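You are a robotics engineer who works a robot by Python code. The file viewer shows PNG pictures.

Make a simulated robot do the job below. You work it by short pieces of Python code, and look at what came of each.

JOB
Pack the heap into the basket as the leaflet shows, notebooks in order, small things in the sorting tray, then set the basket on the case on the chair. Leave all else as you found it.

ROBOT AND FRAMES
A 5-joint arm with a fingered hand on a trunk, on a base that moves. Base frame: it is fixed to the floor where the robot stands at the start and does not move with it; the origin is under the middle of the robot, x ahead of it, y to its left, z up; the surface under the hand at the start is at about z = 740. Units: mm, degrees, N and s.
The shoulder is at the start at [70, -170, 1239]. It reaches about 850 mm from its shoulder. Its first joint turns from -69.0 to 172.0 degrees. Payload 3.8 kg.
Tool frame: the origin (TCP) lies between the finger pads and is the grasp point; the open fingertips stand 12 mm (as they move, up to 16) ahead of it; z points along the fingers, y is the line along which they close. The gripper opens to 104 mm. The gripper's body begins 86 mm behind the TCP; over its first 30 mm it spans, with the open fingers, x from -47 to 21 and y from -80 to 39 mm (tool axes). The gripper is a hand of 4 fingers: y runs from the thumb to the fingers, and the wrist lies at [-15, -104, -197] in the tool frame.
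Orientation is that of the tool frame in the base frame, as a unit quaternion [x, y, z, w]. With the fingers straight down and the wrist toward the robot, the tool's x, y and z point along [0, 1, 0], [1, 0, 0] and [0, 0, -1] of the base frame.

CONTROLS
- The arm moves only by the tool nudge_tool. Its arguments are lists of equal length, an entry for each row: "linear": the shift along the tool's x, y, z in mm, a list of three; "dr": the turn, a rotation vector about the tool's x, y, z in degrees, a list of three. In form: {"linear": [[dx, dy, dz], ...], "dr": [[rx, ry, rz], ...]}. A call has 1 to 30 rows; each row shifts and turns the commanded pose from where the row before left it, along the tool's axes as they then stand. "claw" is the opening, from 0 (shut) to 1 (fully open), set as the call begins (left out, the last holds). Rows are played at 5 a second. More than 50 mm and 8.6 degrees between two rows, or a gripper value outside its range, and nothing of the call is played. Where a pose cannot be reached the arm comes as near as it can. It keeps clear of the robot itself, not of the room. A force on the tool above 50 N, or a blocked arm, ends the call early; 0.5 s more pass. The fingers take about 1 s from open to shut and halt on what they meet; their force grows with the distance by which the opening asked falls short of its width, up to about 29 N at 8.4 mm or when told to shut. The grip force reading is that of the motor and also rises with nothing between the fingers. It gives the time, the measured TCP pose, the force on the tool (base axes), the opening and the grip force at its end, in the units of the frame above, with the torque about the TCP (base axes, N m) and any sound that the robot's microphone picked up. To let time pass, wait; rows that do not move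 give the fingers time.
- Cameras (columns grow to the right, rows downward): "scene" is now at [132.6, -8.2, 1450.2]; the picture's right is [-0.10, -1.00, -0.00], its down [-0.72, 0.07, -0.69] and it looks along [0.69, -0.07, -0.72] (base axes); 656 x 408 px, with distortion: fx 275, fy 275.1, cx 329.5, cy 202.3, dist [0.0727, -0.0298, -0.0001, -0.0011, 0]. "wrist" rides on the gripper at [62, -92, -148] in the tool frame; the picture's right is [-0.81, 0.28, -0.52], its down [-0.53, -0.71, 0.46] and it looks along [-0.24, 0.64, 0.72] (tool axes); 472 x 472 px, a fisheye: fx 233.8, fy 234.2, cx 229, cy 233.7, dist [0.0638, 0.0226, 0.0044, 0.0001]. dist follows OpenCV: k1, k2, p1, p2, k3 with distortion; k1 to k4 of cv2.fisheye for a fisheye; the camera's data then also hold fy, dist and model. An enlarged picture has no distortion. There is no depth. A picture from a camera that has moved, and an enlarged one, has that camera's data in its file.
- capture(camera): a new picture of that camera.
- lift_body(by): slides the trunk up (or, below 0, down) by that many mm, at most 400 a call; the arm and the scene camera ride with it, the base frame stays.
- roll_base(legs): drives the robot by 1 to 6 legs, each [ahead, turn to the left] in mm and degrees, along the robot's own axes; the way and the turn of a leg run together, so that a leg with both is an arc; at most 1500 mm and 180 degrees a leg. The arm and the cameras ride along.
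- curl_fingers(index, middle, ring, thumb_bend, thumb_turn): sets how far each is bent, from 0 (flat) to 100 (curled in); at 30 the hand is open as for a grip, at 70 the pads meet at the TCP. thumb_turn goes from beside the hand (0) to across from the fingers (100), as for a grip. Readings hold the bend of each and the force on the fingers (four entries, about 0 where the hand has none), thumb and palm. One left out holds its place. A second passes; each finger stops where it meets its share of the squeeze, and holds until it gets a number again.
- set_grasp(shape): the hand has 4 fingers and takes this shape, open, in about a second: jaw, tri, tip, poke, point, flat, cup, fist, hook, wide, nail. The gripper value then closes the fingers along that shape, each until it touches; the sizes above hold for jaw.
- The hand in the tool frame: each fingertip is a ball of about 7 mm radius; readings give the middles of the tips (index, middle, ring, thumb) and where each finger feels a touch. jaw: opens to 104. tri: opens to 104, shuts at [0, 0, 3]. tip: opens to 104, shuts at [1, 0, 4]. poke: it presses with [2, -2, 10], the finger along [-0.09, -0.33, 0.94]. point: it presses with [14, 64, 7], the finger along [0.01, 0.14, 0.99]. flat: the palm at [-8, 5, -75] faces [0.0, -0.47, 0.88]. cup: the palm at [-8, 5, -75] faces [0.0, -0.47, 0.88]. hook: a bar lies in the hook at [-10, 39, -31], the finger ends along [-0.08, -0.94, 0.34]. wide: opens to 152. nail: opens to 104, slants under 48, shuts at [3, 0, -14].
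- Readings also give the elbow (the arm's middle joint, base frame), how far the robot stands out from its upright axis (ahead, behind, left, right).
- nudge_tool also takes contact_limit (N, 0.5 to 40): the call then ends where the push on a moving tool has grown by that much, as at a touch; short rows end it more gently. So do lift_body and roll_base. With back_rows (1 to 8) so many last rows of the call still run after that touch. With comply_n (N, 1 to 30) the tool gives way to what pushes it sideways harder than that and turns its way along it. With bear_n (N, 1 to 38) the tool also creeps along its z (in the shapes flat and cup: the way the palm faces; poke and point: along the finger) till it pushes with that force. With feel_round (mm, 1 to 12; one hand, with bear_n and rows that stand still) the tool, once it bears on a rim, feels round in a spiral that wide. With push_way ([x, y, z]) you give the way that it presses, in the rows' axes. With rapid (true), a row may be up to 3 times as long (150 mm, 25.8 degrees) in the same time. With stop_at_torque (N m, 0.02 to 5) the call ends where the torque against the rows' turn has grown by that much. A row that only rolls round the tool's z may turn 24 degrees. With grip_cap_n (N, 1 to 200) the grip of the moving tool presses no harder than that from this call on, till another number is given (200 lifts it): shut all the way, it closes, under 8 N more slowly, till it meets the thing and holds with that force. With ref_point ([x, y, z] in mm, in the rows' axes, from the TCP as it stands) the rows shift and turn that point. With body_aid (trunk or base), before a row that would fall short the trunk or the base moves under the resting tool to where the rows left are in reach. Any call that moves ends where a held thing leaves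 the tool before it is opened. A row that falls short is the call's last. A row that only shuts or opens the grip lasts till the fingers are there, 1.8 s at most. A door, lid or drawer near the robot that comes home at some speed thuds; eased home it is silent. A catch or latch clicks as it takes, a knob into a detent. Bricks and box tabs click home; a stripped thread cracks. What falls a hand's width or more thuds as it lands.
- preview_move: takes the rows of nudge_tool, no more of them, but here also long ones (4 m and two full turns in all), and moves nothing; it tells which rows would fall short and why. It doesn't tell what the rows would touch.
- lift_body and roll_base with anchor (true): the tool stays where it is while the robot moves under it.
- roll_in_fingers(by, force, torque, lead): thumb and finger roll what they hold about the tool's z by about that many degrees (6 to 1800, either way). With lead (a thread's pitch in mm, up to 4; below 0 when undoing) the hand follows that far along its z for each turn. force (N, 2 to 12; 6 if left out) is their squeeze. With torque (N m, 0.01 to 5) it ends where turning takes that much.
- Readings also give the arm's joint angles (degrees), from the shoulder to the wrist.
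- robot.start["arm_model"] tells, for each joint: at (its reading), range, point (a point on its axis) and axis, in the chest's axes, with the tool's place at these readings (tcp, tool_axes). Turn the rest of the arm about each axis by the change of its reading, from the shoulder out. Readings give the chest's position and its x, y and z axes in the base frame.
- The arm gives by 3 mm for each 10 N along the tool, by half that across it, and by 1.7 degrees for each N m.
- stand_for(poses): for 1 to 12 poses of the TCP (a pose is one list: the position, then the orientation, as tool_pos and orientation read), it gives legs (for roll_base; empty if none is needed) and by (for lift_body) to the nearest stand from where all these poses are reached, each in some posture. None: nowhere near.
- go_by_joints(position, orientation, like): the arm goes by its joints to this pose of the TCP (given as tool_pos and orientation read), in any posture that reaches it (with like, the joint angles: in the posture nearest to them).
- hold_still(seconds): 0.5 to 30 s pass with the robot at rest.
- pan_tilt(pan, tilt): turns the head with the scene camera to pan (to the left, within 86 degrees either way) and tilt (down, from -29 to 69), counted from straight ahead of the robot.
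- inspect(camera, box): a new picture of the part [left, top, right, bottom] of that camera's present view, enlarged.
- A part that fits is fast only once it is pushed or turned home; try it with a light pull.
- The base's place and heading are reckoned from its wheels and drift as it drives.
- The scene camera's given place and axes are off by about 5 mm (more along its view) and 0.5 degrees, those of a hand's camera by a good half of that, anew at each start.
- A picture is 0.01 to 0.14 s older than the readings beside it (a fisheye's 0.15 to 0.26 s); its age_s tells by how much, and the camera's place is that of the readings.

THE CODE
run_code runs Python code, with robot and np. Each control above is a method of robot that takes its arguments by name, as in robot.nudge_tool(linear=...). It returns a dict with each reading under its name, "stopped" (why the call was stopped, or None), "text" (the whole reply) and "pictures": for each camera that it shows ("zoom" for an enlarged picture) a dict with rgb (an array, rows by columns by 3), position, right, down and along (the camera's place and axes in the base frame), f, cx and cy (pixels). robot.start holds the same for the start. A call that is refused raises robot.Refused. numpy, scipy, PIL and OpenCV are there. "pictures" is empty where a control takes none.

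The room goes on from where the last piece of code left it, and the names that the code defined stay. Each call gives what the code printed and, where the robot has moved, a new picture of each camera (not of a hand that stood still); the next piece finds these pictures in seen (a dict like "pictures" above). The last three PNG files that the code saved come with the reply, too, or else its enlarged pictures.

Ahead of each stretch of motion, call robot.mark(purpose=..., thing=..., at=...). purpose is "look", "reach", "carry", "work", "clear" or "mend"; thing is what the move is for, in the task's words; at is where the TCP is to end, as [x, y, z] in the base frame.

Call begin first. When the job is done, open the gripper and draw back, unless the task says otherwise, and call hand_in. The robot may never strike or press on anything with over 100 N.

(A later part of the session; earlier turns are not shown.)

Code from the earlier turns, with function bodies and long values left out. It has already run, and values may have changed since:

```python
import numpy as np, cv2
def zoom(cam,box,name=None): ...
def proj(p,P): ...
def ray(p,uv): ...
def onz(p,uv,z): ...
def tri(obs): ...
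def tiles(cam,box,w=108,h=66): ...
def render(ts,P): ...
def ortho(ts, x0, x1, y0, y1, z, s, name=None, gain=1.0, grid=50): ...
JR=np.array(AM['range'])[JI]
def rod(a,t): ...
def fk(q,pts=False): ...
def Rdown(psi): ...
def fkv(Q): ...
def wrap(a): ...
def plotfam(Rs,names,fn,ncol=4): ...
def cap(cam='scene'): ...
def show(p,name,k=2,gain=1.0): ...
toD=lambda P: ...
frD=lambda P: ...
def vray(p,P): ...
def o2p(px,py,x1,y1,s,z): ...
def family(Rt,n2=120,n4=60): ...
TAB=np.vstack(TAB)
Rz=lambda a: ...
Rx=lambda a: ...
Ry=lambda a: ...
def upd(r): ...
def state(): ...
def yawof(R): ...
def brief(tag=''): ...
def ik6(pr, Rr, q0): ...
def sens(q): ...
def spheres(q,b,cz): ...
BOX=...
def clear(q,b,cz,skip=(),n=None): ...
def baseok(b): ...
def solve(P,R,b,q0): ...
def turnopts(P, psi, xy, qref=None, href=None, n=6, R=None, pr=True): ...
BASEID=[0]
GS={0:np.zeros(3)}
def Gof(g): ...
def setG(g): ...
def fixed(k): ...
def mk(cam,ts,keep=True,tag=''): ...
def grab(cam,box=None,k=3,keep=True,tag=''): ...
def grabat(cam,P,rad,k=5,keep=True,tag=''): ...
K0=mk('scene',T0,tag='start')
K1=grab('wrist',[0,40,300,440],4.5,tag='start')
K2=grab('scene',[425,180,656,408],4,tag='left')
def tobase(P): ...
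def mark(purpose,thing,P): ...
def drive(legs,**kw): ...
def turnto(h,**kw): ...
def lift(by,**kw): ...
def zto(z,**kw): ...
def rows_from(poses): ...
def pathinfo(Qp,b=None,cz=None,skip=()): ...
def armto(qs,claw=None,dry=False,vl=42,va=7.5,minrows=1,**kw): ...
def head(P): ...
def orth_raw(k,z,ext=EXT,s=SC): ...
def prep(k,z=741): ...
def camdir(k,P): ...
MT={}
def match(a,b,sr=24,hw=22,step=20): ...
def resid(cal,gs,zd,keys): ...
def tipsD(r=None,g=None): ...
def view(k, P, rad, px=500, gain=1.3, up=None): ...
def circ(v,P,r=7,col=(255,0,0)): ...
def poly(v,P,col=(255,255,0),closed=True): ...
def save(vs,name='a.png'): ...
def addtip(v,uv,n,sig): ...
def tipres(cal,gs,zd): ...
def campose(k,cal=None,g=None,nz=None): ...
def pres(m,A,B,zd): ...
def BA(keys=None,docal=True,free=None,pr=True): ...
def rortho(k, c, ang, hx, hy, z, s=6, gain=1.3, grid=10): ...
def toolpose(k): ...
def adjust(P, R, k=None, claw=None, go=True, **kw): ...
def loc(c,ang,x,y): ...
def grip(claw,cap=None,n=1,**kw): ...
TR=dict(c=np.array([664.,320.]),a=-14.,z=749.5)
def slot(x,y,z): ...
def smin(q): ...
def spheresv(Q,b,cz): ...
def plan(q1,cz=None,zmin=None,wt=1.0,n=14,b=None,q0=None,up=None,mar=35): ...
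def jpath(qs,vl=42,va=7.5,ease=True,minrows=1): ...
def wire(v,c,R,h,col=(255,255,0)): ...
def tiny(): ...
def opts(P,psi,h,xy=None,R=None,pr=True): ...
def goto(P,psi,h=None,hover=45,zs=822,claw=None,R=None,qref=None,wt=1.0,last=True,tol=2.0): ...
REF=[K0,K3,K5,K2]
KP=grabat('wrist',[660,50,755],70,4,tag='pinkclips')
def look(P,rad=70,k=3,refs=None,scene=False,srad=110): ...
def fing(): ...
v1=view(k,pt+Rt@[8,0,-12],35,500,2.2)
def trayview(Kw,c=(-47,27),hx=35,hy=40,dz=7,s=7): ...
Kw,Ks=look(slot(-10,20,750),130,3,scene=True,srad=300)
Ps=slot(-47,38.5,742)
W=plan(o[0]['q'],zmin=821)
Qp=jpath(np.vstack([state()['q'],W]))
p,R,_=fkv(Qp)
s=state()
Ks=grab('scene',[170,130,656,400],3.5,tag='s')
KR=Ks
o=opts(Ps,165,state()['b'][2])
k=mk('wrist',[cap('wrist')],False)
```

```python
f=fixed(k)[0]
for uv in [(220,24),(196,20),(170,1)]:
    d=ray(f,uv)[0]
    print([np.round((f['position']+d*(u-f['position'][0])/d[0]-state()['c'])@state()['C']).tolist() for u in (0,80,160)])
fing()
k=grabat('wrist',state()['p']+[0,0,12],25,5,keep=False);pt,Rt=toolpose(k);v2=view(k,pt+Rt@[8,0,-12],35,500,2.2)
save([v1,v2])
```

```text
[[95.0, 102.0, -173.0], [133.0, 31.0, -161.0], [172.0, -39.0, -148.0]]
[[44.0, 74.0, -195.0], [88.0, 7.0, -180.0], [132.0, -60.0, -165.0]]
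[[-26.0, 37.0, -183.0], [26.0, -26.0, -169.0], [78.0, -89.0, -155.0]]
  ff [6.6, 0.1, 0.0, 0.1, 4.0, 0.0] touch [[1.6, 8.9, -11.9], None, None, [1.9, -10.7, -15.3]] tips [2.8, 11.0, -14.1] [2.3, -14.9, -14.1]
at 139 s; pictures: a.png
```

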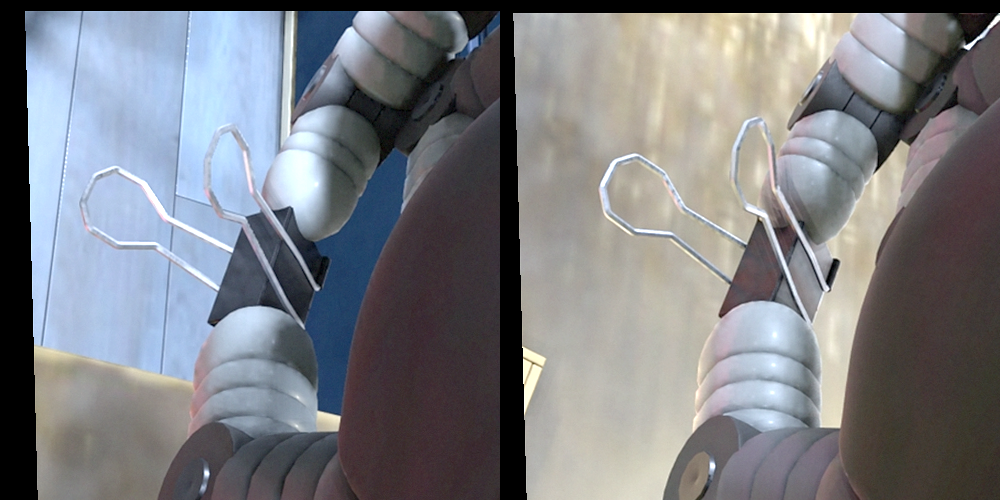

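```python
zto(762,contact_limit=4);brief();fing()
Kw,Ks=look(state()['p']+[-10,-30,-5],75,4,refs=[KR,K0,K2],scene=True,srad=70)
def trayview(Kw,c=(-47,27),hx=30,hy=35,dz=7,s=8,pt=None):
    pt=toolpose(Kw)[0] if pt is None else pt;C=slot(c[0],c[1],0)
    return [rortho(Kw,C,TR['a'],hx,hy,749.5,s,1.5,5),rortho(Kw,C,TR['a'],hx,hy,pt[2]+dz,s,1.5,5)]
pt,Rt=toolpose(Kw);print('tcp in tray',(Rz(-TR['a'])@(pt-slot(-47,27,0)))[:2])
save(trayview(Kw)+trayview(Ks,pt=pt)[1:])
```

```text
stop: None p [626.3 368.  761. ] yaw 165.0 z [0.2 0. ] b [ 44.3 144.4  61.7] cz 976.7 q [-53.  135.4  67.   79.2  44.8] F [0.3, 0.2, 0.2] w 12.3 gf 3.5 
  ff [6.6, 0.1, 0.0, 0.0, 3.9, 0.0] touch [[2.2, 8.4, -12.0], None, None, [2.2, -8.5, -14.9]] tips [2.8, 11.0, -14.1] [2.3, -14.9, -14.1]
look [26, 44, 26, 36, 24, 37] G [1.74, -1.05, -0.53] nz [ 0.1 -0.2  0.5] tool [627.3 366.7 761.3] 165.2
tcp in tray [ 0.1 10.7]
at 148 s; pictures: scene, wrist, a.png
```

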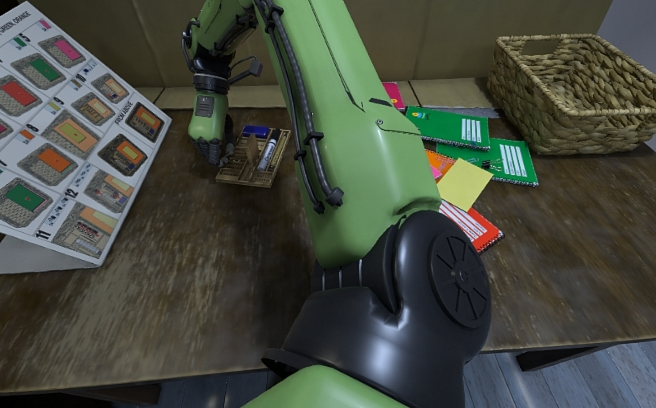

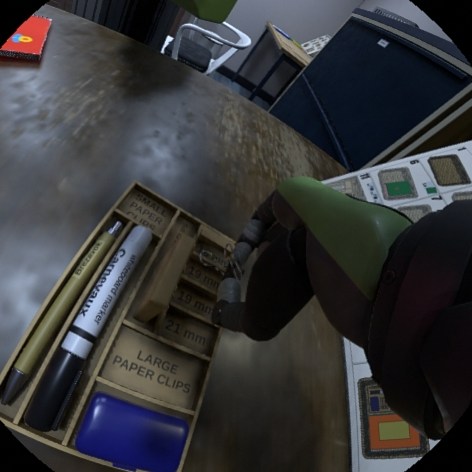

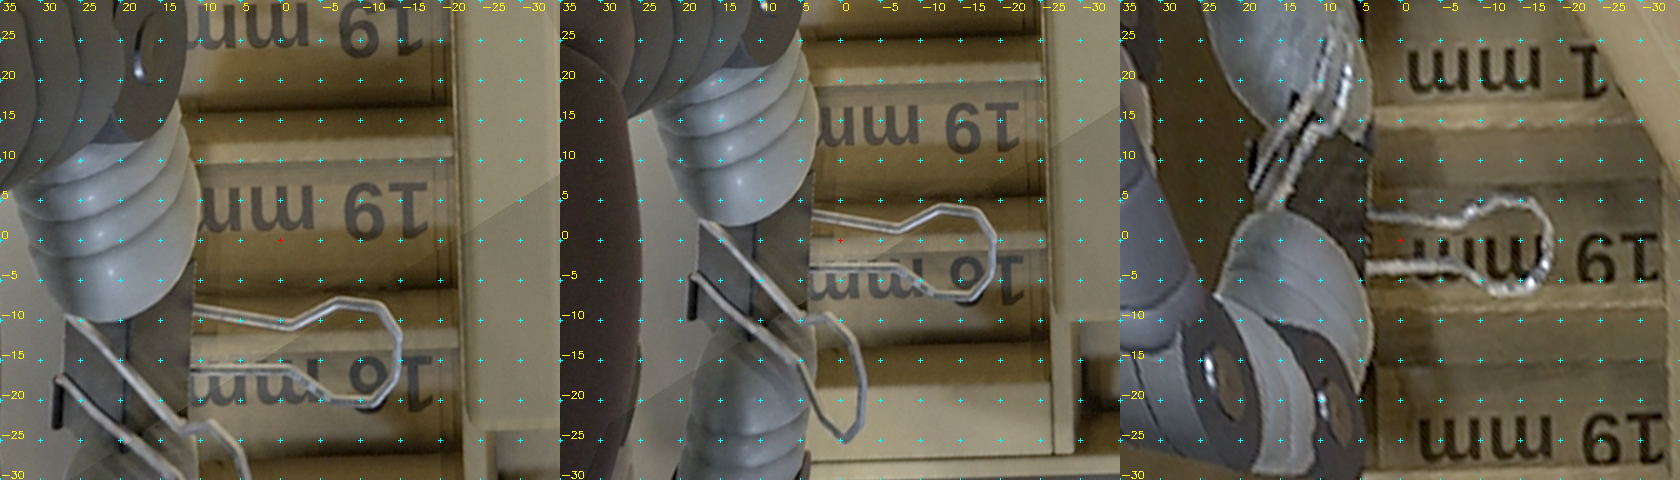

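```python
def shift(Kw,dx,dy,dang,**kw):
    pt,Rt=toolpose(Kw);P=pt+Rz(TR['a'])@[dx,dy,0];return adjust(P,Rdown(yawof(Rt)+dang),Kw,**kw)
def peek(P=None,rad=28,k=4):
    kk=grabat('wrist',state()['p']+[0,0,5] if P is None else P,rad,k,keep=False);return kk
shift(Kw,-0.7,0.2,2.3)
zto(742,contact_limit=2.5);brief();fing()
k=peek();save(trayview(k,hx=22))
```

```text
adjust [-0.6  0.4  0.2] rot [0.1 0.1 2.3] dq [-0.8  0.7 -0.7  1.1 -2. ] dz -0.9 e 0.00
rows 2 z 760..761 tilt max 0 clear (4, 'fin', 11)
 stop: None p [626.1 366.5 743.2] yaw 167.2 z [-0.   0.2] b [ 45.  142.5  61.8] cz 957.9 q [-53.5 136.   66.3  80.5  43.2] F [0.7, 0.8, 1.5] w 12.4 gf 3.2 
  ff [8.9, 0.1, 0.1, 0.0, 4.8, 0.0] touch [[3.4, 10.0, -10.8], None, None, [2.0, -10.1, -14.4]] tips [2.8, 11.0, -14.1] [2.3, -14.9, -14.1]
at 150 s; pictures: scene, wrist, a.png
```

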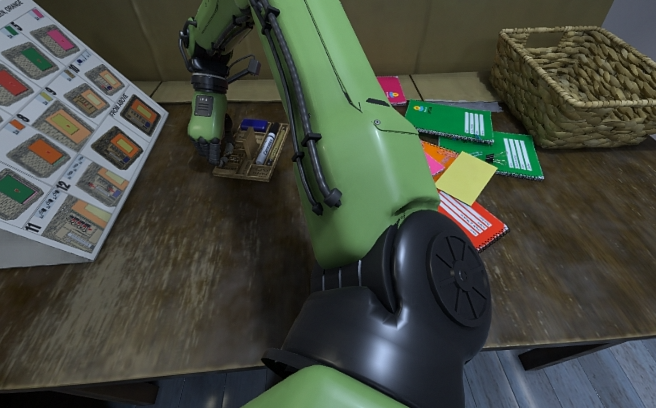

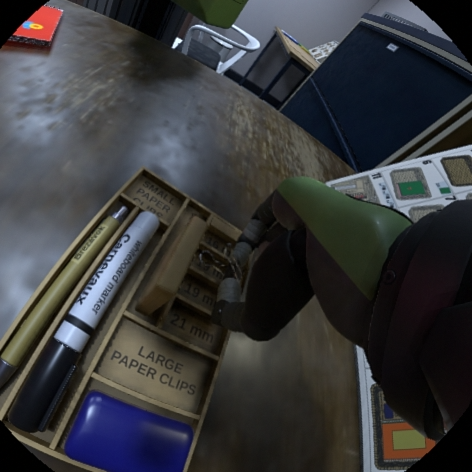

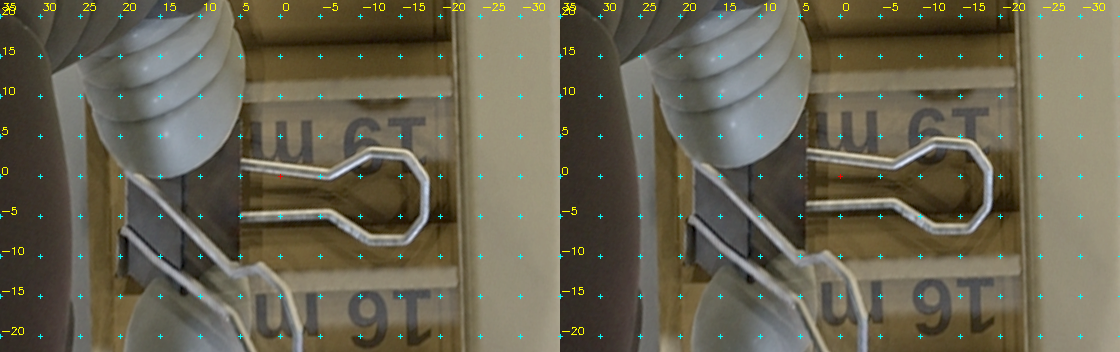

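```python
grip(0.23,n=3);brief();fing()
k=peek();a=trayview(k,hx=22)[0]
mark('clear','binder clip',slot(-47,38,820))
lift(78)
Kw,Ks=look(slot(-30,0,750),90,4,refs=[KR,K0,K2],scene=True,srad=70)
save([a],'b.png');save([view(Kw,slot(-47,27,747),40,500,2.2),view(Ks,slot(-47,27,747),40,500,1.8),trayview(Kw,hx=31.25,hy=30)[0]])
```

```text
stop: None p [625.5 367.8 742.6] yaw 167.2 z [-0.   0.2] b [ 45.1 142.5  61.8] cz 957.9 q [-53.6 136.   66.2  80.5  43.1] F [0.2, -0.7, 1.9] w 23.5 gf 0.0 
  ff [2.0, 0.0, 0.1, 0.0, 0.1, 0.0] touch [[6.1, 14.2, -7.4], None, None, None] tips [2.6, 18.4, -14.8] [2.4, -20.3, -15.1]
look [40, 51, 44, 46, 38, 46] G [1.64, -0.96, -0.5] nz [-0.4  0.4  0.7] tool [626.2 367.4 819.9] 167.2
at 154 s; pictures: scene, wrist, b.png, a.png
```

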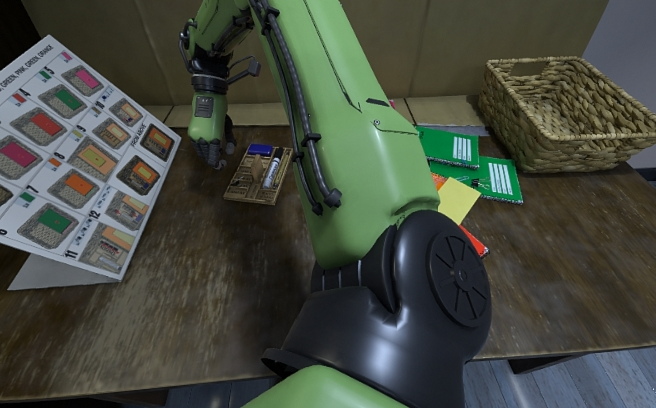

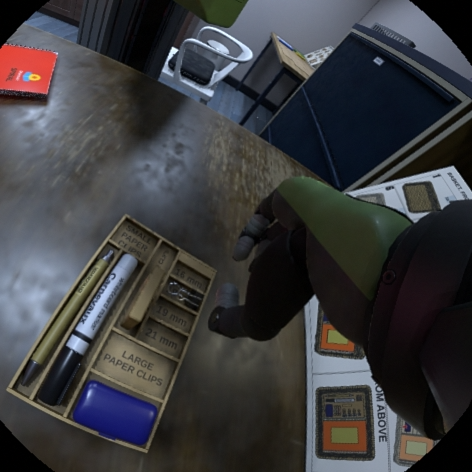

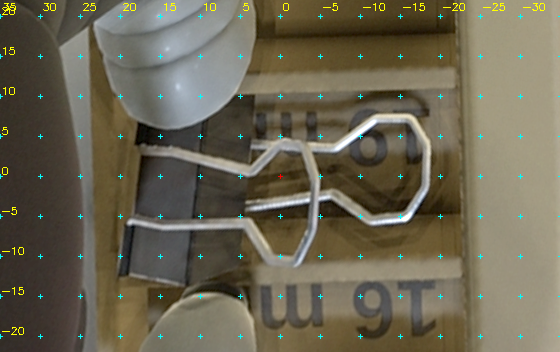

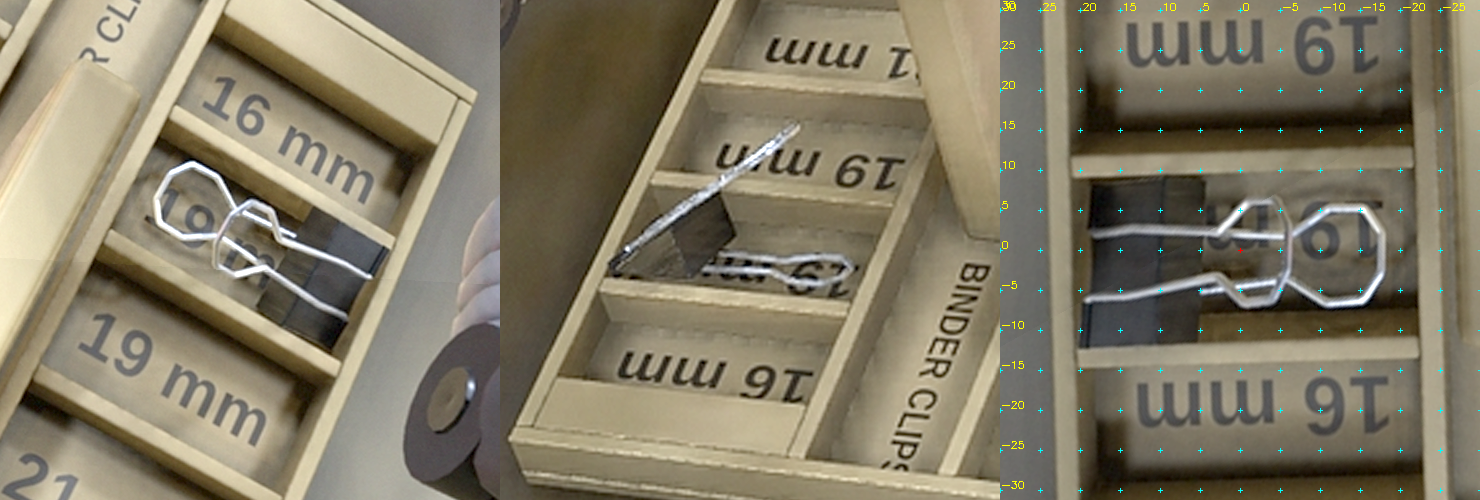

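```python
def gridP(c,ang,hx,hy,z,s):
    W=int(2*hy*s);H=int(2*hx*s);u,v=np.meshgrid(np.arange(W),np.arange(H))
    return np.dstack([hx-v/s,hy-u/s,np.zeros(u.shape)])@Rz(ang).T+[c[0],c[1],z]
def hp(im,s1=1,s2=6):
    g=im.astype(np.float32);return cv2.GaussianBlur(g,(0,0),s1)-cv2.GaussianBlur(g,(0,0),s2)
def height(ka,kb,c,r=12,z0=738,z1=775,s=2.5):
    fa,fb=fixed(ka),fixed(kb);zs=np.arange(z0,z1,1.);sc=[]
    for z in zs:
        P=gridP(c,0,r,r,z,s);a=hp(render(fa,P));b=hp(render(fb,P));sc.append((a*b).sum()/np.sqrt((a*a).sum()*(b*b).sum()+1e-6))
    sc=np.array(sc);i=int(np.clip(sc.argmax(),1,len(sc)-2));return round(float(zs[i]+.5*(sc[i-1]-sc[i+1])/(sc[i-1]-2*sc[i]+sc[i+1]-1e-9)),1),round(float(sc[i]),2)
KP['i']=KP['i'];print(match(K0,KP),match(K1,KP))
pts={'logo':(697,33),'spiral txt':(668,12),'sclip':(652,97),'label1':(530,25),'label2':(575,-45),'or clip':(580,-103),'or big':(645,-65),'gA clip':(650,-200),'gA logo':(785,-115),'gB clip':(595,-180),'gB label':(590,-270),'red label':(440,-80),'red logo':(395,55),'crim label':(890,70),'crim logo':(860,-55)}
for n,c in pts.items(): print(n,height(K0,K1,c),height(K0,KP,c) if n in('logo','spiral txt','sclip') else '')
save([rortho(k,[676,45],0,25,50,758,6,1.1,5) for k in (KP,K0,K1)],'a.png')
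```

```text
0 0
logo (764.9, 0.97) (764.4, 0.86)
spiral txt (763.9, 0.79) (763.8, 0.53)
sclip (758.7, 0.8) (758.6, 0.65)
label1 (753.3, 0.91) 
label2 (760.8, 0.99) 
or clip (757.9, 0.97) 
or big (761.6, 0.73) 
gA clip (758.3, 0.97) 
gA logo (750.4, 0.99) 
gB clip (747.2, 0.93) 
gB label (746.2, 0.91) 
red label (754.9, 0.97) 
red logo (739.0, 0.0) 
crim label (750.7, 0.99) 
crim logo (750.9, 0.99)
at 154 s; pictures: a.png
```

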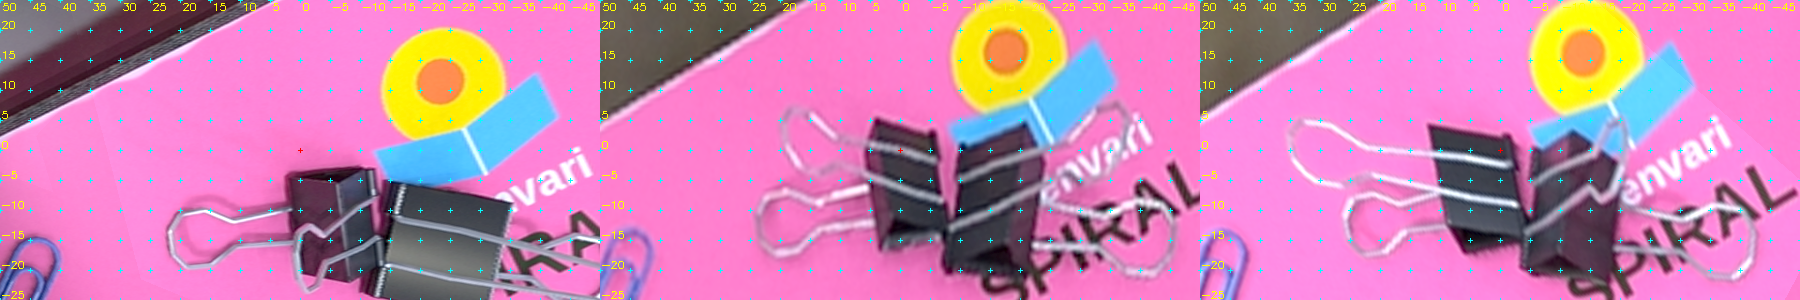

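```python
A=np.array([[697,33,764.7],[668,12,763.9],[652,97,758.2],[530,25,753.3],[575,-45,760.8]]);kp=np.linalg.lstsq(np.c_[A[:,:2],np.ones(5)],A[:,2],rcond=None)[0];print(kp*[100,100,1],np.c_[A[:,:2],np.ones(5)]@kp-A[:,2])
zpink=lambda c:float(kp@[c[0],c[1],1])
save([rortho(k,[668,47],10,18,30,zpink([668,55])+.6,9,1.1,5) for k in (KP,K0,K1)],'a.png')
save([rortho(k,[665,26],-11,18,30,zpink([665,20])+.6,9,1.1,5) for k in (KP,K0,K1)],'b.png')
save([rortho(k,[577,-208],-10,20,35,747,8,1.3,5) for k in (K0,K1)],'c.png')
```

```text
[  7.1  -5.7 717.4] [ 0.1  0.1 -0.2  0.2 -0.2]
at 154 s; pictures: a.png, b.png, c.png
```

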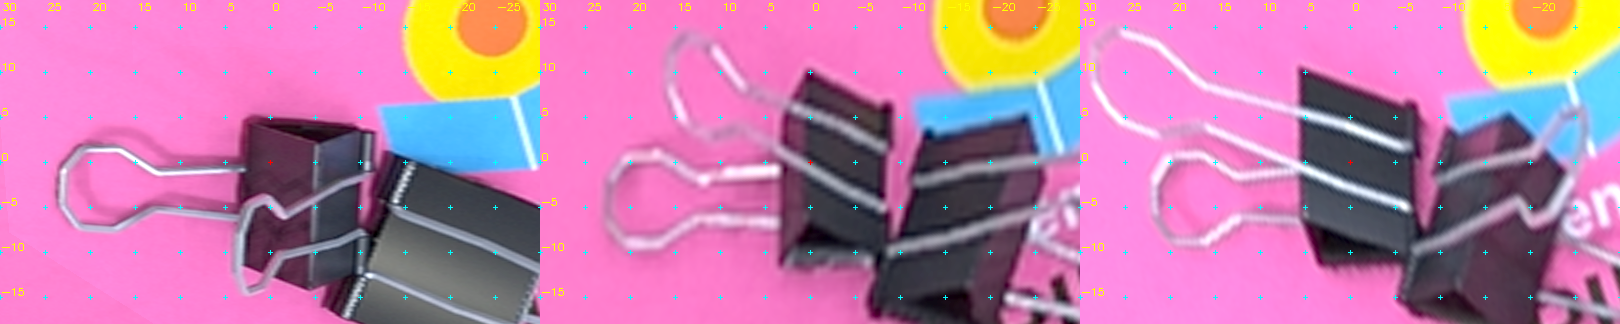

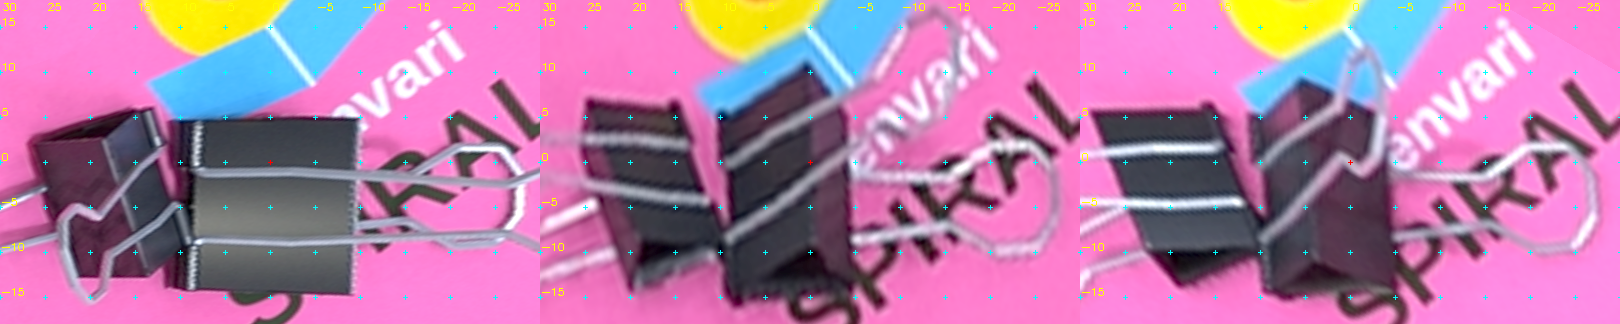

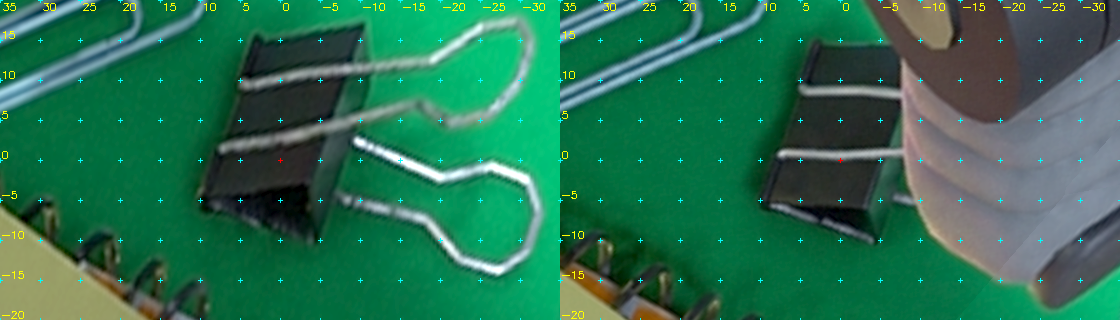

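```python
def Rn(gu,gv):
    n=np.array([-gu,-gv,1.]);n/=np.linalg.norm(n);a=np.cross([0,0,1],n);s=np.linalg.norm(a)
    return np.eye(3) if s<1e-9 else rod(a/s,np.arcsin(s))
def opts(P,psi,h,xy=None,R=None,pr=True):
    s=state();b=np.r_[s['b'][:2] if xy is None else xy,h];pr_=Rz(h).T@(np.array(P,float)-[b[0],b[1],0])
    d=np.hypot(TAB[:,1]-pr_[0],TAB[:,2]-pr_[1])+5*abs(wrap(TAB[:,0]-(psi-h)));idx=np.where(d<(60 if R is None else 170))[0];idx=idx[np.argsort(d[idx])];out=[]
    n=0
    while len(idx) and n<7:
        i=idx[0];idx=idx[np.abs(TAB[idx,4:9]-TAB[i,4:9]).max(1)>30];n+=1
        q,cz,e=solve(P,Rdown(psi) if R is None else R,b,TAB[i,4:9])
        if e<.5 and 930<cz<1420 and not any(abs(q-o['q']).max()<2 for o in out):
            out.append(dict(q=q,cz=cz,mg=np.minimum(q-JR[:,0],JR[:,1]-q).min(),s=sens(q),cl=clear(q,b,cz,skip=('fin',),n=8),b=b))
    for o in out: o['c']=max(0,15-o['mg'])*.3+o['s'][0]*.25+max(0,40-o['cl'][0])*.1
    out.sort(key=lambda o:o['c'])
    if pr and out: print('  h%.0f'%h,' | '.join('%s cz%.0f mg%.0f s%.0f/%.0f cl%d'%(np.round(o['q']).astype(int),o['cz'],o['mg'],*o['s'],o['cl'][0]) for o in out[:2]))
    return out
PIN=np.array([2.7,-1.0,-14.])   # pinch point in the tool frame, nail shape
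def nailpose(c,zs,psi,tau=0,g=(0,0),hgt=7.2):
    Rs=Rn(*g);R=Rs@Rdown(psi)@Ry(-tau);return np.array([c[0],c[1],zs])+Rs[:,2]*hgt-R@PIN,R
c19=loc([665,26],-11,-5,1.0);P19,R19=nailpose(c19,zpink(c19),-12,15,kp[:2])
c21=loc([577,-208],-10,1.5,-2.5);P21,R21=nailpose(c21,746.5,-28,15)
c16=loc([668,47],10,-3.7,-0.8);P16,R16=nailpose(c16,zpink(c16),10.5,0,kp[:2])
Pa,Ra=nailpose(slot(-23,37,0),752,-14.8,15)
for nm,P,y,R,hs in [('19',P19,-12,R19,range(25,80,8)),('21',P21,-28,R21,range(0,60,8)),('16',P16,10,R16,range(40,80,8)),('slot',Pa,-14.8,Ra,range(55,90,6))]:
    print(nm)
    for h in hs: opts(P,y,h,R=R)
```

```text
19
  h33 [  11   40  117 -108   39] cz1063 mg7 s11/53 cl6
  h41 [ -9  45 106 -88  59] cz1190 mg27 s6/26 cl141
  h49 [-20  48  96 -76  73] cz1260 mg39 s4/23 cl144
  h57 [-27  48  87 -67  84] cz1309 mg39 s5/22 cl144
  h65 [-33  48  79 -60  94] cz1346 mg33 s6/22 cl144
  h73 [-38  45  70 -53 102] cz1374 mg28 s8/24 cl144
21
  h8 [  6  33 101 -85  34] cz1163 mg30 s10/39 cl76
  h16 [ -4  37  89 -69  47] cz1254 mg46 s7/31 cl122
  h24 [-12  40  79 -58  59] cz1312 mg54 s7/29 cl122
  h32 [-18  42  70 -50  69] cz1351 mg48 s9/29 cl122
  h40 [-23  42  62 -42  79] cz1379 mg43 s11/30 cl122
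  h48 [-28  42  53 -35  88] cz1398 mg38 s14/33 cl122
  h56 [-31  40  44 -28  96] cz1410 mg35 s20/37 cl122
16
  h40 [-66 116 108 -42 139] cz1177 mg0 s13/15 cl150
  h48 [-60  95 106 -42 124] cz1203 mg6 s14/4 cl150
  h56 [-35  53  83 -32  82] cz1323 mg31 s47/185 cl150 | [-43  61  91 -35  93] cz1289 mg23 s49/138 cl150
slot
  h73 [   6   39   87 -102   75] cz1205 mg13 s6/32 cl98
  h79 [  1  37  70 -85  83] cz1302 mg30 s6/24 cl98
  h85 [  1  36  52 -71  88] cz1369 mg44 s8/19 cl98
at 154 s; pictures: none, as the robot has not moved
```

```python
HELD=[[0,0,-10,20]]
REF=[K0,KR,K2]
mark('reach','binder clip',P19)
print(opts(P19,-12,76,R=R19,pr=False)[0])
goto(P19,-12,76,hover=26,zs=815,claw=0.29,R=R19)
Kw=look(P19+[0,0,10],110,3)
k=peek(np.r_[c19,765],25,5);k['i']=Kw['i']
save([rortho(kk,c19,-12,22,35,zpink(c19)+.6,8,1.1,5) for kk in (k,K0)],'a.png')
```

```text
{'q': array([-39. ,  44.2,  66.3, -50. , 104.5]), 'cz': np.float64(1383.0135227710025), 'mg': np.float64(27.04743946221359), 's': (np.float64(8.927507415855315), np.float64(25.54024190082375)), 'cl': (144, 'desk', 7), 'b': array([ 46. , 144.5,  76. ]), 'c': np.float64(2.2318768539638287)}
Traceback (most recent call last):
  File "code59", line 6, in <module>
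    goto(P19,-12,76,hover=26,zs=815,claw=0.29,R=R19)
    ~~~~^^^^^^^^^^^^^^^^^^^^^^^^^^^^^^^^^^^^^^^^^^^^
  File "code37", line 10, in goto
    if need>s['cz']+4: lift(min(need,1485)-s['cz'])
                       ~~~~^^^^^^^^^^^^^^^^^^^^^^^^
  File "code17", line 8, in lift
    def lift(by,**kw): return upd(robot.lift_body(by=float(by),**kw))
                                  ~~~~~~~~~~~~~~~^^^^^^^^^^^^^^^^^^^
Refused: 406.56442477286896 is not a number from -400 to 400
at 154 s; pictures: none, as the robot has not moved
```

```python
def lift(by,**kw):
    by=float(by)
    if abs(by)>400: 
        upd(robot.lift_body(by=by/2,**kw));by/=2
    return upd(robot.lift_body(by=by,**kw))
goto(P19,-12,76,hover=26,zs=806,claw=0.29,R=R19)
Kw=look(P19+[0,0,10],110,3)
k=peek(np.r_[c19,765],25,5);k['i']=Kw['i']
save([rortho(kk,c19,-12,22,35,zpink(c19)+.6,8,1.1,5) for kk in (k,K0)],'a.png')
```

```text
rows 28 z 807..1219 tilt max 18 clear (67, 'desk', 11)
goto stop: None p [656.4  21.5 785. ] yaw -12.0 z [  0.6 -17.6] b [ 45.8 144.4  76.2] cz 1410.4 q [-39.6  44.1  67.  -50.3 105. ] F [-0.5, -0.6, 0.2] w 29.6 gf 0.1 
look [47, 0, 8] G [1.6, 0.55, -0.84] nz [-0. -0.  4.] tool [657.1  18.8 787.4] -12.3
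at 167 s; pictures: scene, wrist, a.png
```

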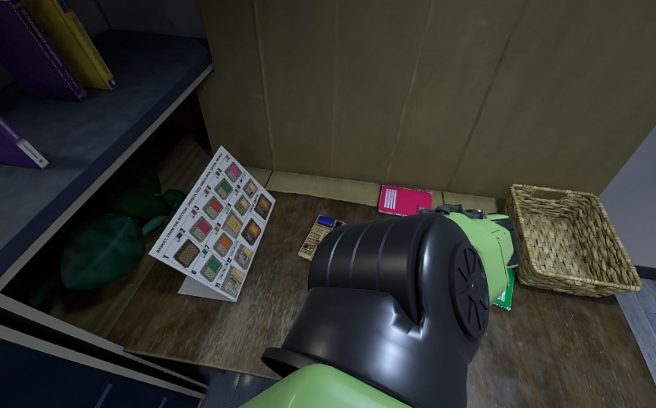

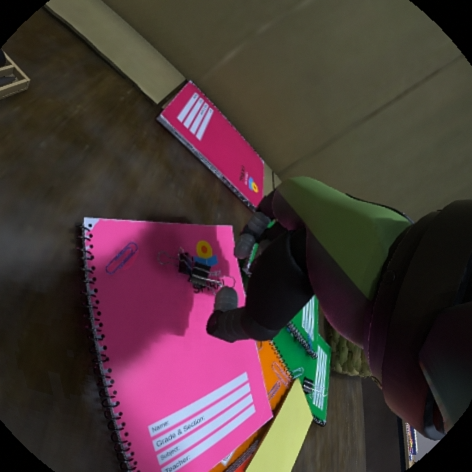

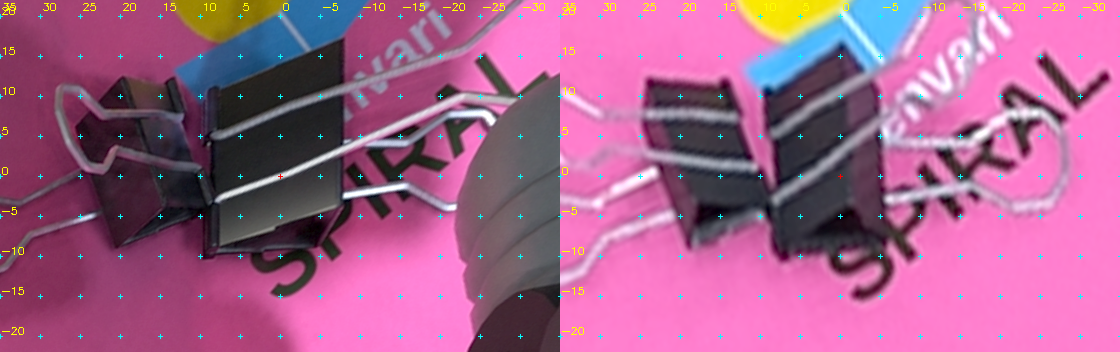

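```python
def nailpick(P,R,Kw,thing,up=70,cap=5,press=2.5,over=4,rows=6,bear=None):
    mark('reach',thing,P);adjust(P,R,Kw)
    zto(P[2]-over,contact_limit=press);brief();fing()
    kw={} if bear is None else {'bear_n':bear}
    upd(robot.nudge_tool(linear=[[0,0,0]]*rows,dr=[[0,0,0]]*rows,claw=0,grip_cap_n=cap,**kw));brief();fing()
    k=grabat('wrist',state()['p']+[0,0,12],25,5,keep=False);pt,Rt=toolpose(k);v0=view(k,pt+Rt@[0,0,-12],35,450,2.0)
    if up:
        lift(up);brief();fing()
        k=grabat('wrist',state()['p']+[0,0,12],25,5,keep=False);pt,Rt=toolpose(k);v1=view(k,pt+Rt@[0,0,-12],35,450,2.0);save([v0,v1])
    else: save([v0])
c19=loc(c19,-12,0.2,-0.3);P19,R19=nailpose(c19,zpink(c19),-11,15,kp[:2])
nailpick(P19,R19,Kw,'binder clip',up=62)
```

```text
adjust [  3.5   2.1 -28.9] rot [-0.1  0.1  1.4] dq [-0.7  0.7  0.8  0.4 -0.4] dz 4.1 e 0.00
rows 2 z 784..788 tilt max 18 clear (44, 'desk', 11)
 stop: None p [659.8  21.  752.3] yaw -11.0 z [  0.8 -17.7] b [ 45.1 146.8  75.9] cz 1376.7 q [-39.9  44.6  67.  -49.4 104.3] F [0.8, 0.0, 2.5] w 30.4 gf 0.0 
  ff [0.1, 0.1, 0.1, 0.1, 2.2, 0.0] touch [None, None, None, [6.8, -26.0, -9.0]] tips [1.9, 21.9, -14.1] [2.5, -23.8, -16.7]
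 stop: None p [659.8  21.  752.4] yaw -11.0 z [  0.8 -17.7] b [ 45.1 146.6  75.9] cz 1376.7 q [-39.9  44.6  67.1 -49.4 104.4] F [-0.3, 1.0, 0.8] w 14.3 gf 2.6 
  ff [5.4, 0.1, 0.0, 0.0, 4.3, 0.1] touch [[3.6, 8.6, -12.1], None, None, [3.0, -11.1, -14.2]] tips [3.3, 13.1, -12.5] [3.0, -17.3, -16.0]
 stop: None p [659.9  21.5 812.7] yaw -11.0 z [  0.8 -17.6] b [ 45.6 145.5  75.9] cz 1436.0 q [-40.2  44.8  67.6 -49.7 104.7] F [-0.2, -0.2, -0.4] w 14.1 gf 2.8 
  ff [3.8, 0.1, 0.0, 0.1, 3.7, 0.1] touch [[2.1, 7.9, -14.5], None, None, [3.5, -11.2, -13.8]] tips [3.3, 13.1, -12.5] [2.9, -17.0, -15.5]
at 174 s; pictures: scene, wrist, a.png
```

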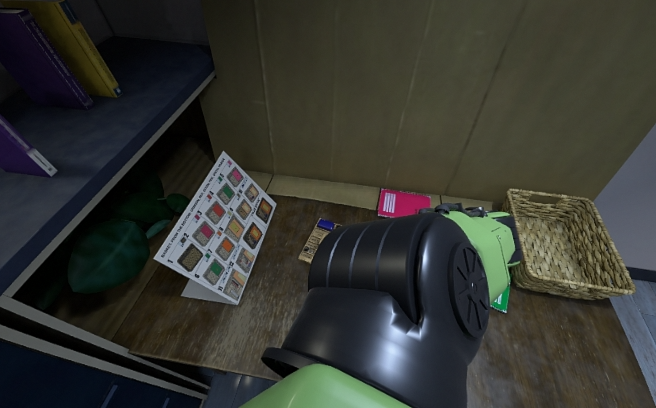

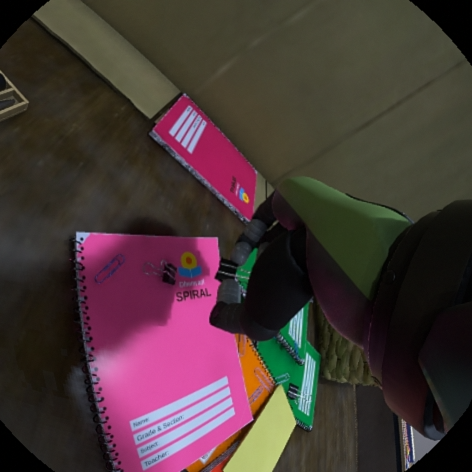

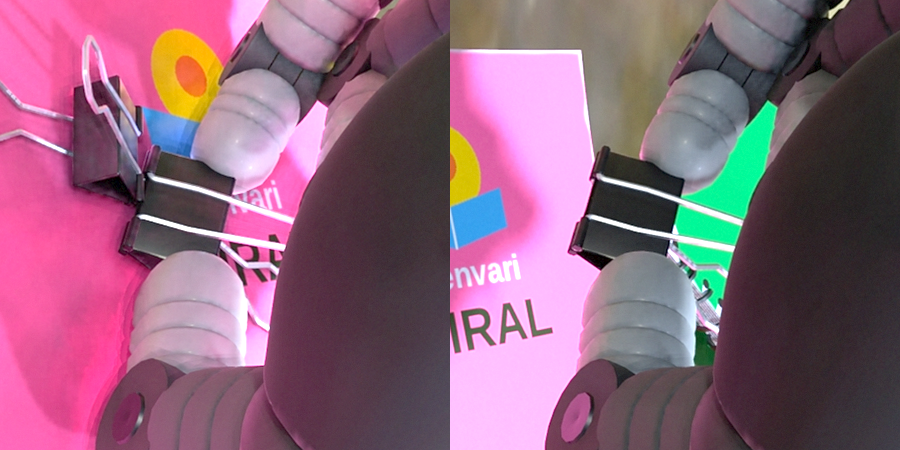

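```python
Pa,Ra=nailpose(slot(-23.6,37,0),750,-14.8,15)
mark('carry','binder clip',Pa)
goto(Pa,-14.8,None,hover=45,zs=812,R=Ra)
Kw=look(slot(-20,40,750),110,3)
pt,Rt=toolpose(Kw);print('pinch in tray',(Rz(-TR['a'])@(pt+Rt@PIN-slot(-23,27,0))))
k=peek(slot(-23,27,750),45,4);k['i']=Kw['i']
k2=peek(pt+Rt@PIN,25,5);k2['i']=Kw['i']
save([trayview(k,(-23,27),35,35)[0],trayview(k2,(-23,27),35,35,dz=(Rt@PIN)[2]-6)[1]])
```

```text
rows 10 z 813..924 tilt max 19 clear (73, 'desk', 11)
goto stop: None p [649.7 353.6 789.9] yaw -14.7 z [ -3.9 -14.6] b [ 45.5 145.2  75.9] cz 1300.5 q [  2.5  38.2  79.3 -93.7  79.4] F [0.0, 0.4, -0.2] w 13.8 gf 2.9 
look [142, 148, 76] G [1.48, 0.52, -0.81] nz [-0.1  0.2 -0.6] tool [648.9 353.7 788.9] -14.6
pinch in tray [ -0.7   9.9 801.7]
at 179 s; pictures: scene, wrist, a.png
```

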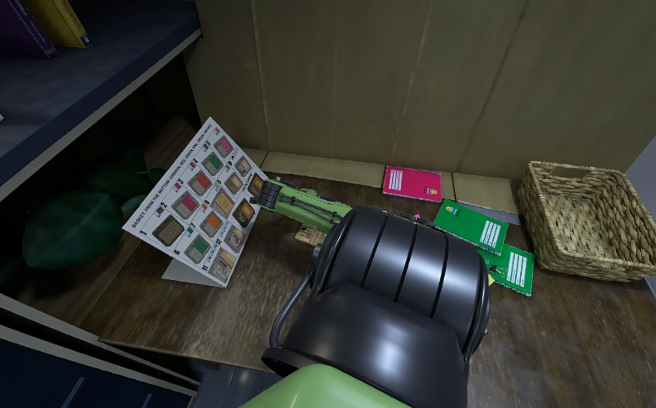

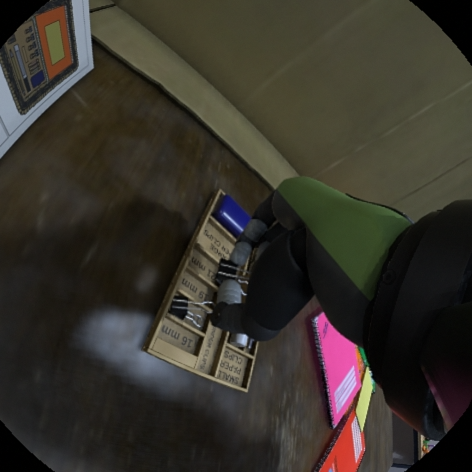

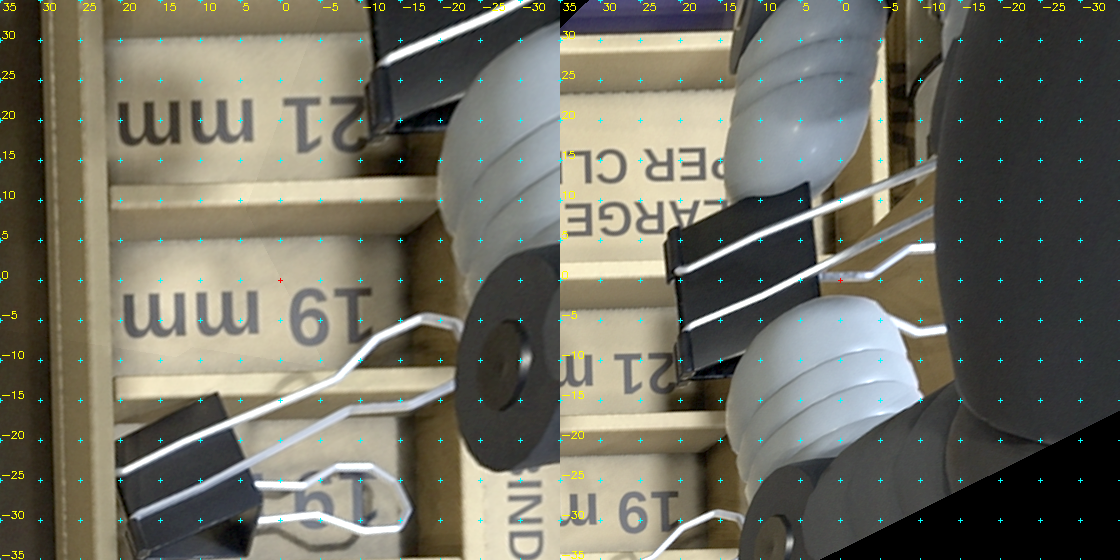

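```python
def shift(Kw,dx,dy,dang,about=PIN,ang=None,**kw):
    pt,Rt=toolpose(Kw);Rr=Rz(dang)@Rt;P=pt+Rt@about+Rz(TR['a'] if ang is None else ang)@[dx,dy,0]-Rr@about;return adjust(P,Rr,Kw,**kw)
shift(Kw,1.3,-1.2,-2.5)
zto(743,contact_limit=2.2);brief();fing()
k=peek(slot(-23,30,752),28,4);pt,Rt=toolpose(k);print(pt+Rt@PIN)
save(trayview(k,(-23,27),35,35,dz=(Rt@PIN)[2]-6))
```

```text
adjust [ 0.7 -1.5 -0.5] rot [ 0.   0.  -2.5] dq [ 0.9 -0.3 -1.5 -0.8  1.5] dz -1.7 e 0.00
rows 2 z 787..789 tilt max 15 clear (-1, 'fin', 12)
 stop: the force on the tool changed by as much as was asked; the commanded pose is now the measured one p [649.4 351.9 747.5] yaw -17.1 z [ -4.4 -14.4] b [ 45.9 145.4  75.9] cz 1259.3 q [  3.6  38.   77.8 -94.7  80.9] F [-0.6, 0.2, 1.1] w 14.1 gf 3.6 
  ff [4.4, 0.0, 0.0, 0.0, 4.1, 0.0] touch [[3.5, 9.1, -12.7], None, None, [1.8, -9.7, -14.5]] tips [3.3, 13.1, -12.5] [1.8, -16.3, -15.2]
[650.9 359.3 759.1]
at 183 s; pictures: scene, wrist, a.png
```

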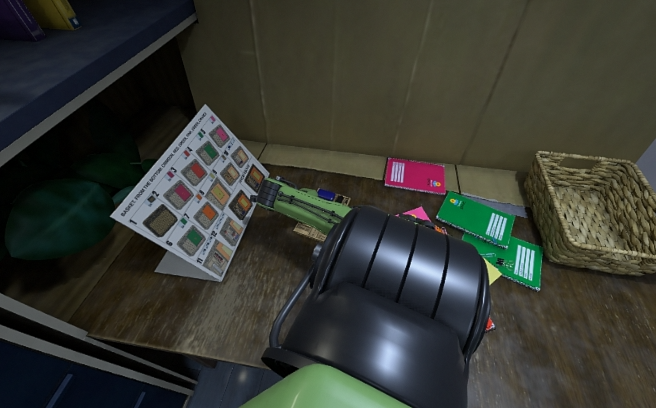

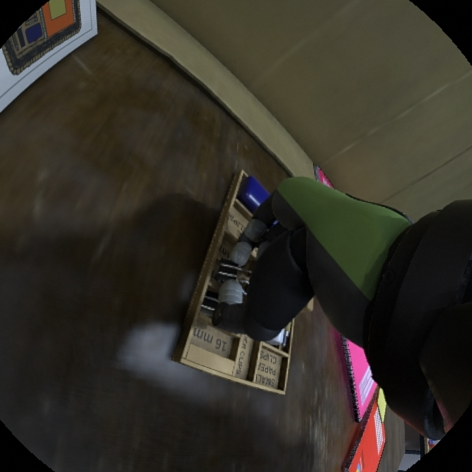

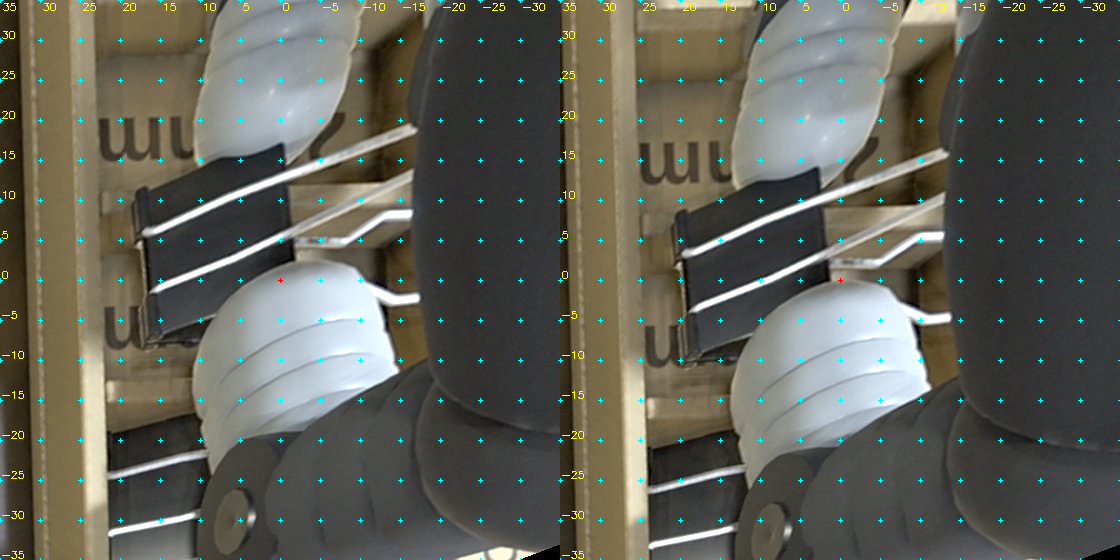

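```python
lift(-2.5,contact_limit=3);brief();fing()
grip(0.225,n=3);brief()
mark('clear','binder clip',slot(-23,35,820))
lift(85)
Kw=look(slot(-20,40,750),110,3)
k=peek(slot(-35,27,750),45,5);k['i']=Kw['i']
save([view(k,slot(-35,27,747),45,560,2),trayview(k,(-35,27),40,35,s=7)[0]])
```

```text
stop: the force on the tool changed by as much as was asked; the commanded pose is now the measured one p [650.8 352.9 745.9] yaw -17.1 z [ -4.5 -14.3] b [ 45.9 145.3  75.9] cz 1259.3 q [  3.8  37.9  77.5 -94.5  80.8] F [0.6, -0.5, 0.8] w 14.6 gf 2.7 
  ff [4.2, 0.0, 0.1, 0.0, 3.9, 0.1] touch [[3.1, 8.0, -13.4], None, None, [3.2, -10.9, -15.3]] tips [2.9, 13.0, -14.5] [2.3, -17.2, -15.3]
 stop: None p [651.  352.7 745.7] yaw -17.1 z [ -4.5 -14.3] b [ 46.  145.4  75.9] cz 1259.3 q [  3.8  37.9  77.4 -94.5  80.8] F [-0.2, -0.6, 0.2] w 23.6 gf 0.1 
look [135, 135, 66] G [1.55, 0.36, -0.79] nz [-0.1  0.1 -0.8] tool [650.4 351.9 830.3] -17.3
at 187 s; pictures: scene, wrist, a.png
```

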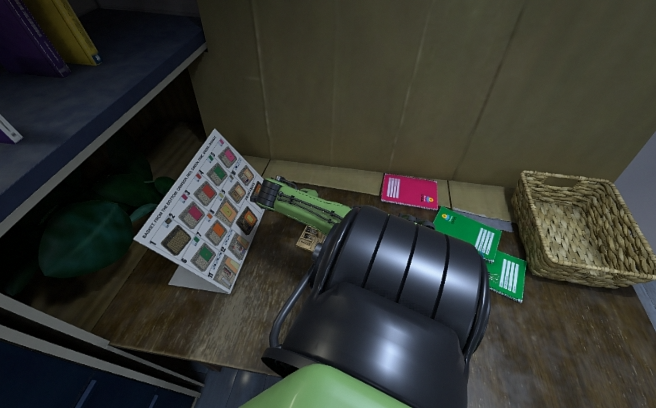

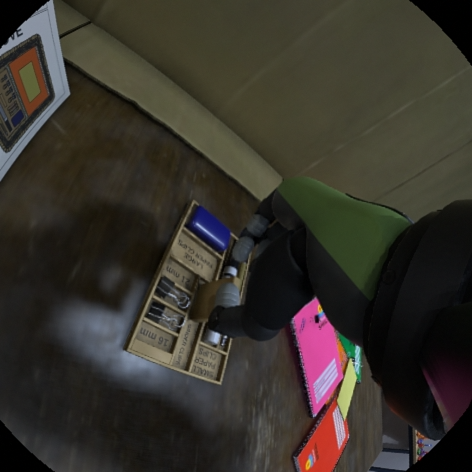

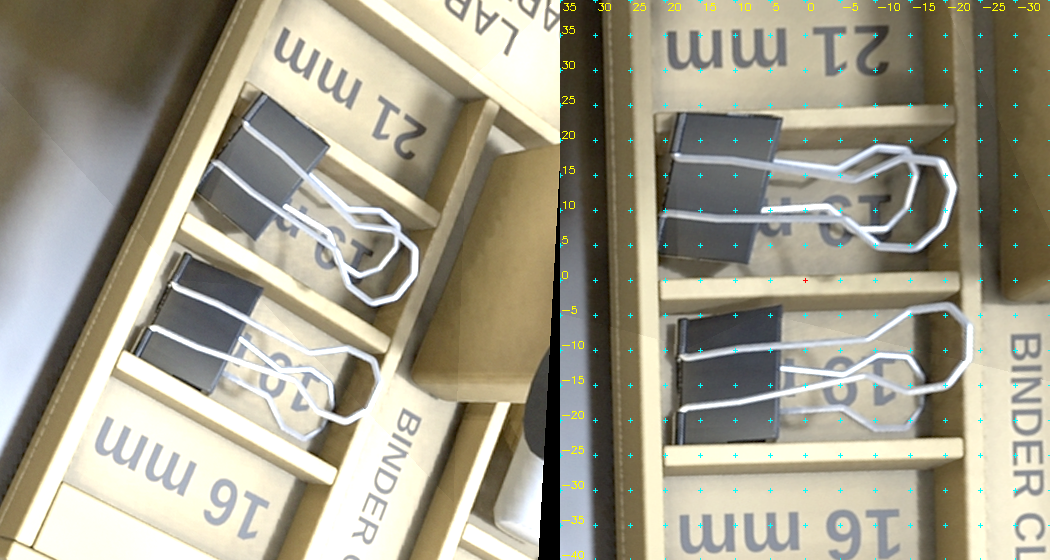

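```python
mark('mend','binder clip',slot(-23,35,746))
zto(747.3);brief();fing()
grip(0.115,3,n=4);brief();fing()
k=peek(slot(-23,30,752),28,4)
save([view(k,slot(-23,33,750),35,500,2),trayview(k,(-23,27),31.25,35)[0]])
```

```text
stop: None p [649.5 352.4 748.3] yaw -17.1 z [ -4.5 -14.3] b [ 46.5 145.5  75.9] cz 1262.1 q [  3.7  38.   77.5 -94.5  80.9] F [0.3, 0.2, -1.0] w 23.3 gf 0.0 
  ff [0.1, 0.0, 0.1, 0.0, 0.1, 0.0] touch None tips [1.5, 18.9, -12.3] [2.9, -19.6, -14.8]
 stop: None p [649.1 352.5 748.1] yaw -17.1 z [ -4.5 -14.3] b [ 46.5 145.5  75.9] cz 1262.2 q [  3.7  37.9  77.5 -94.5  80.9] F [-0.5, 0.2, 1.2] w 12.3 gf 0.1 
  ff [0.0, 0.0, 0.0, 0.0, 2.0, 0.0] touch [None, None, None, [2.4, -8.5, -7.7]] tips [2.6, 13.6, -13.7] [2.2, -13.8, -15.0]
at 190 s; pictures: scene, wrist, a.png
```

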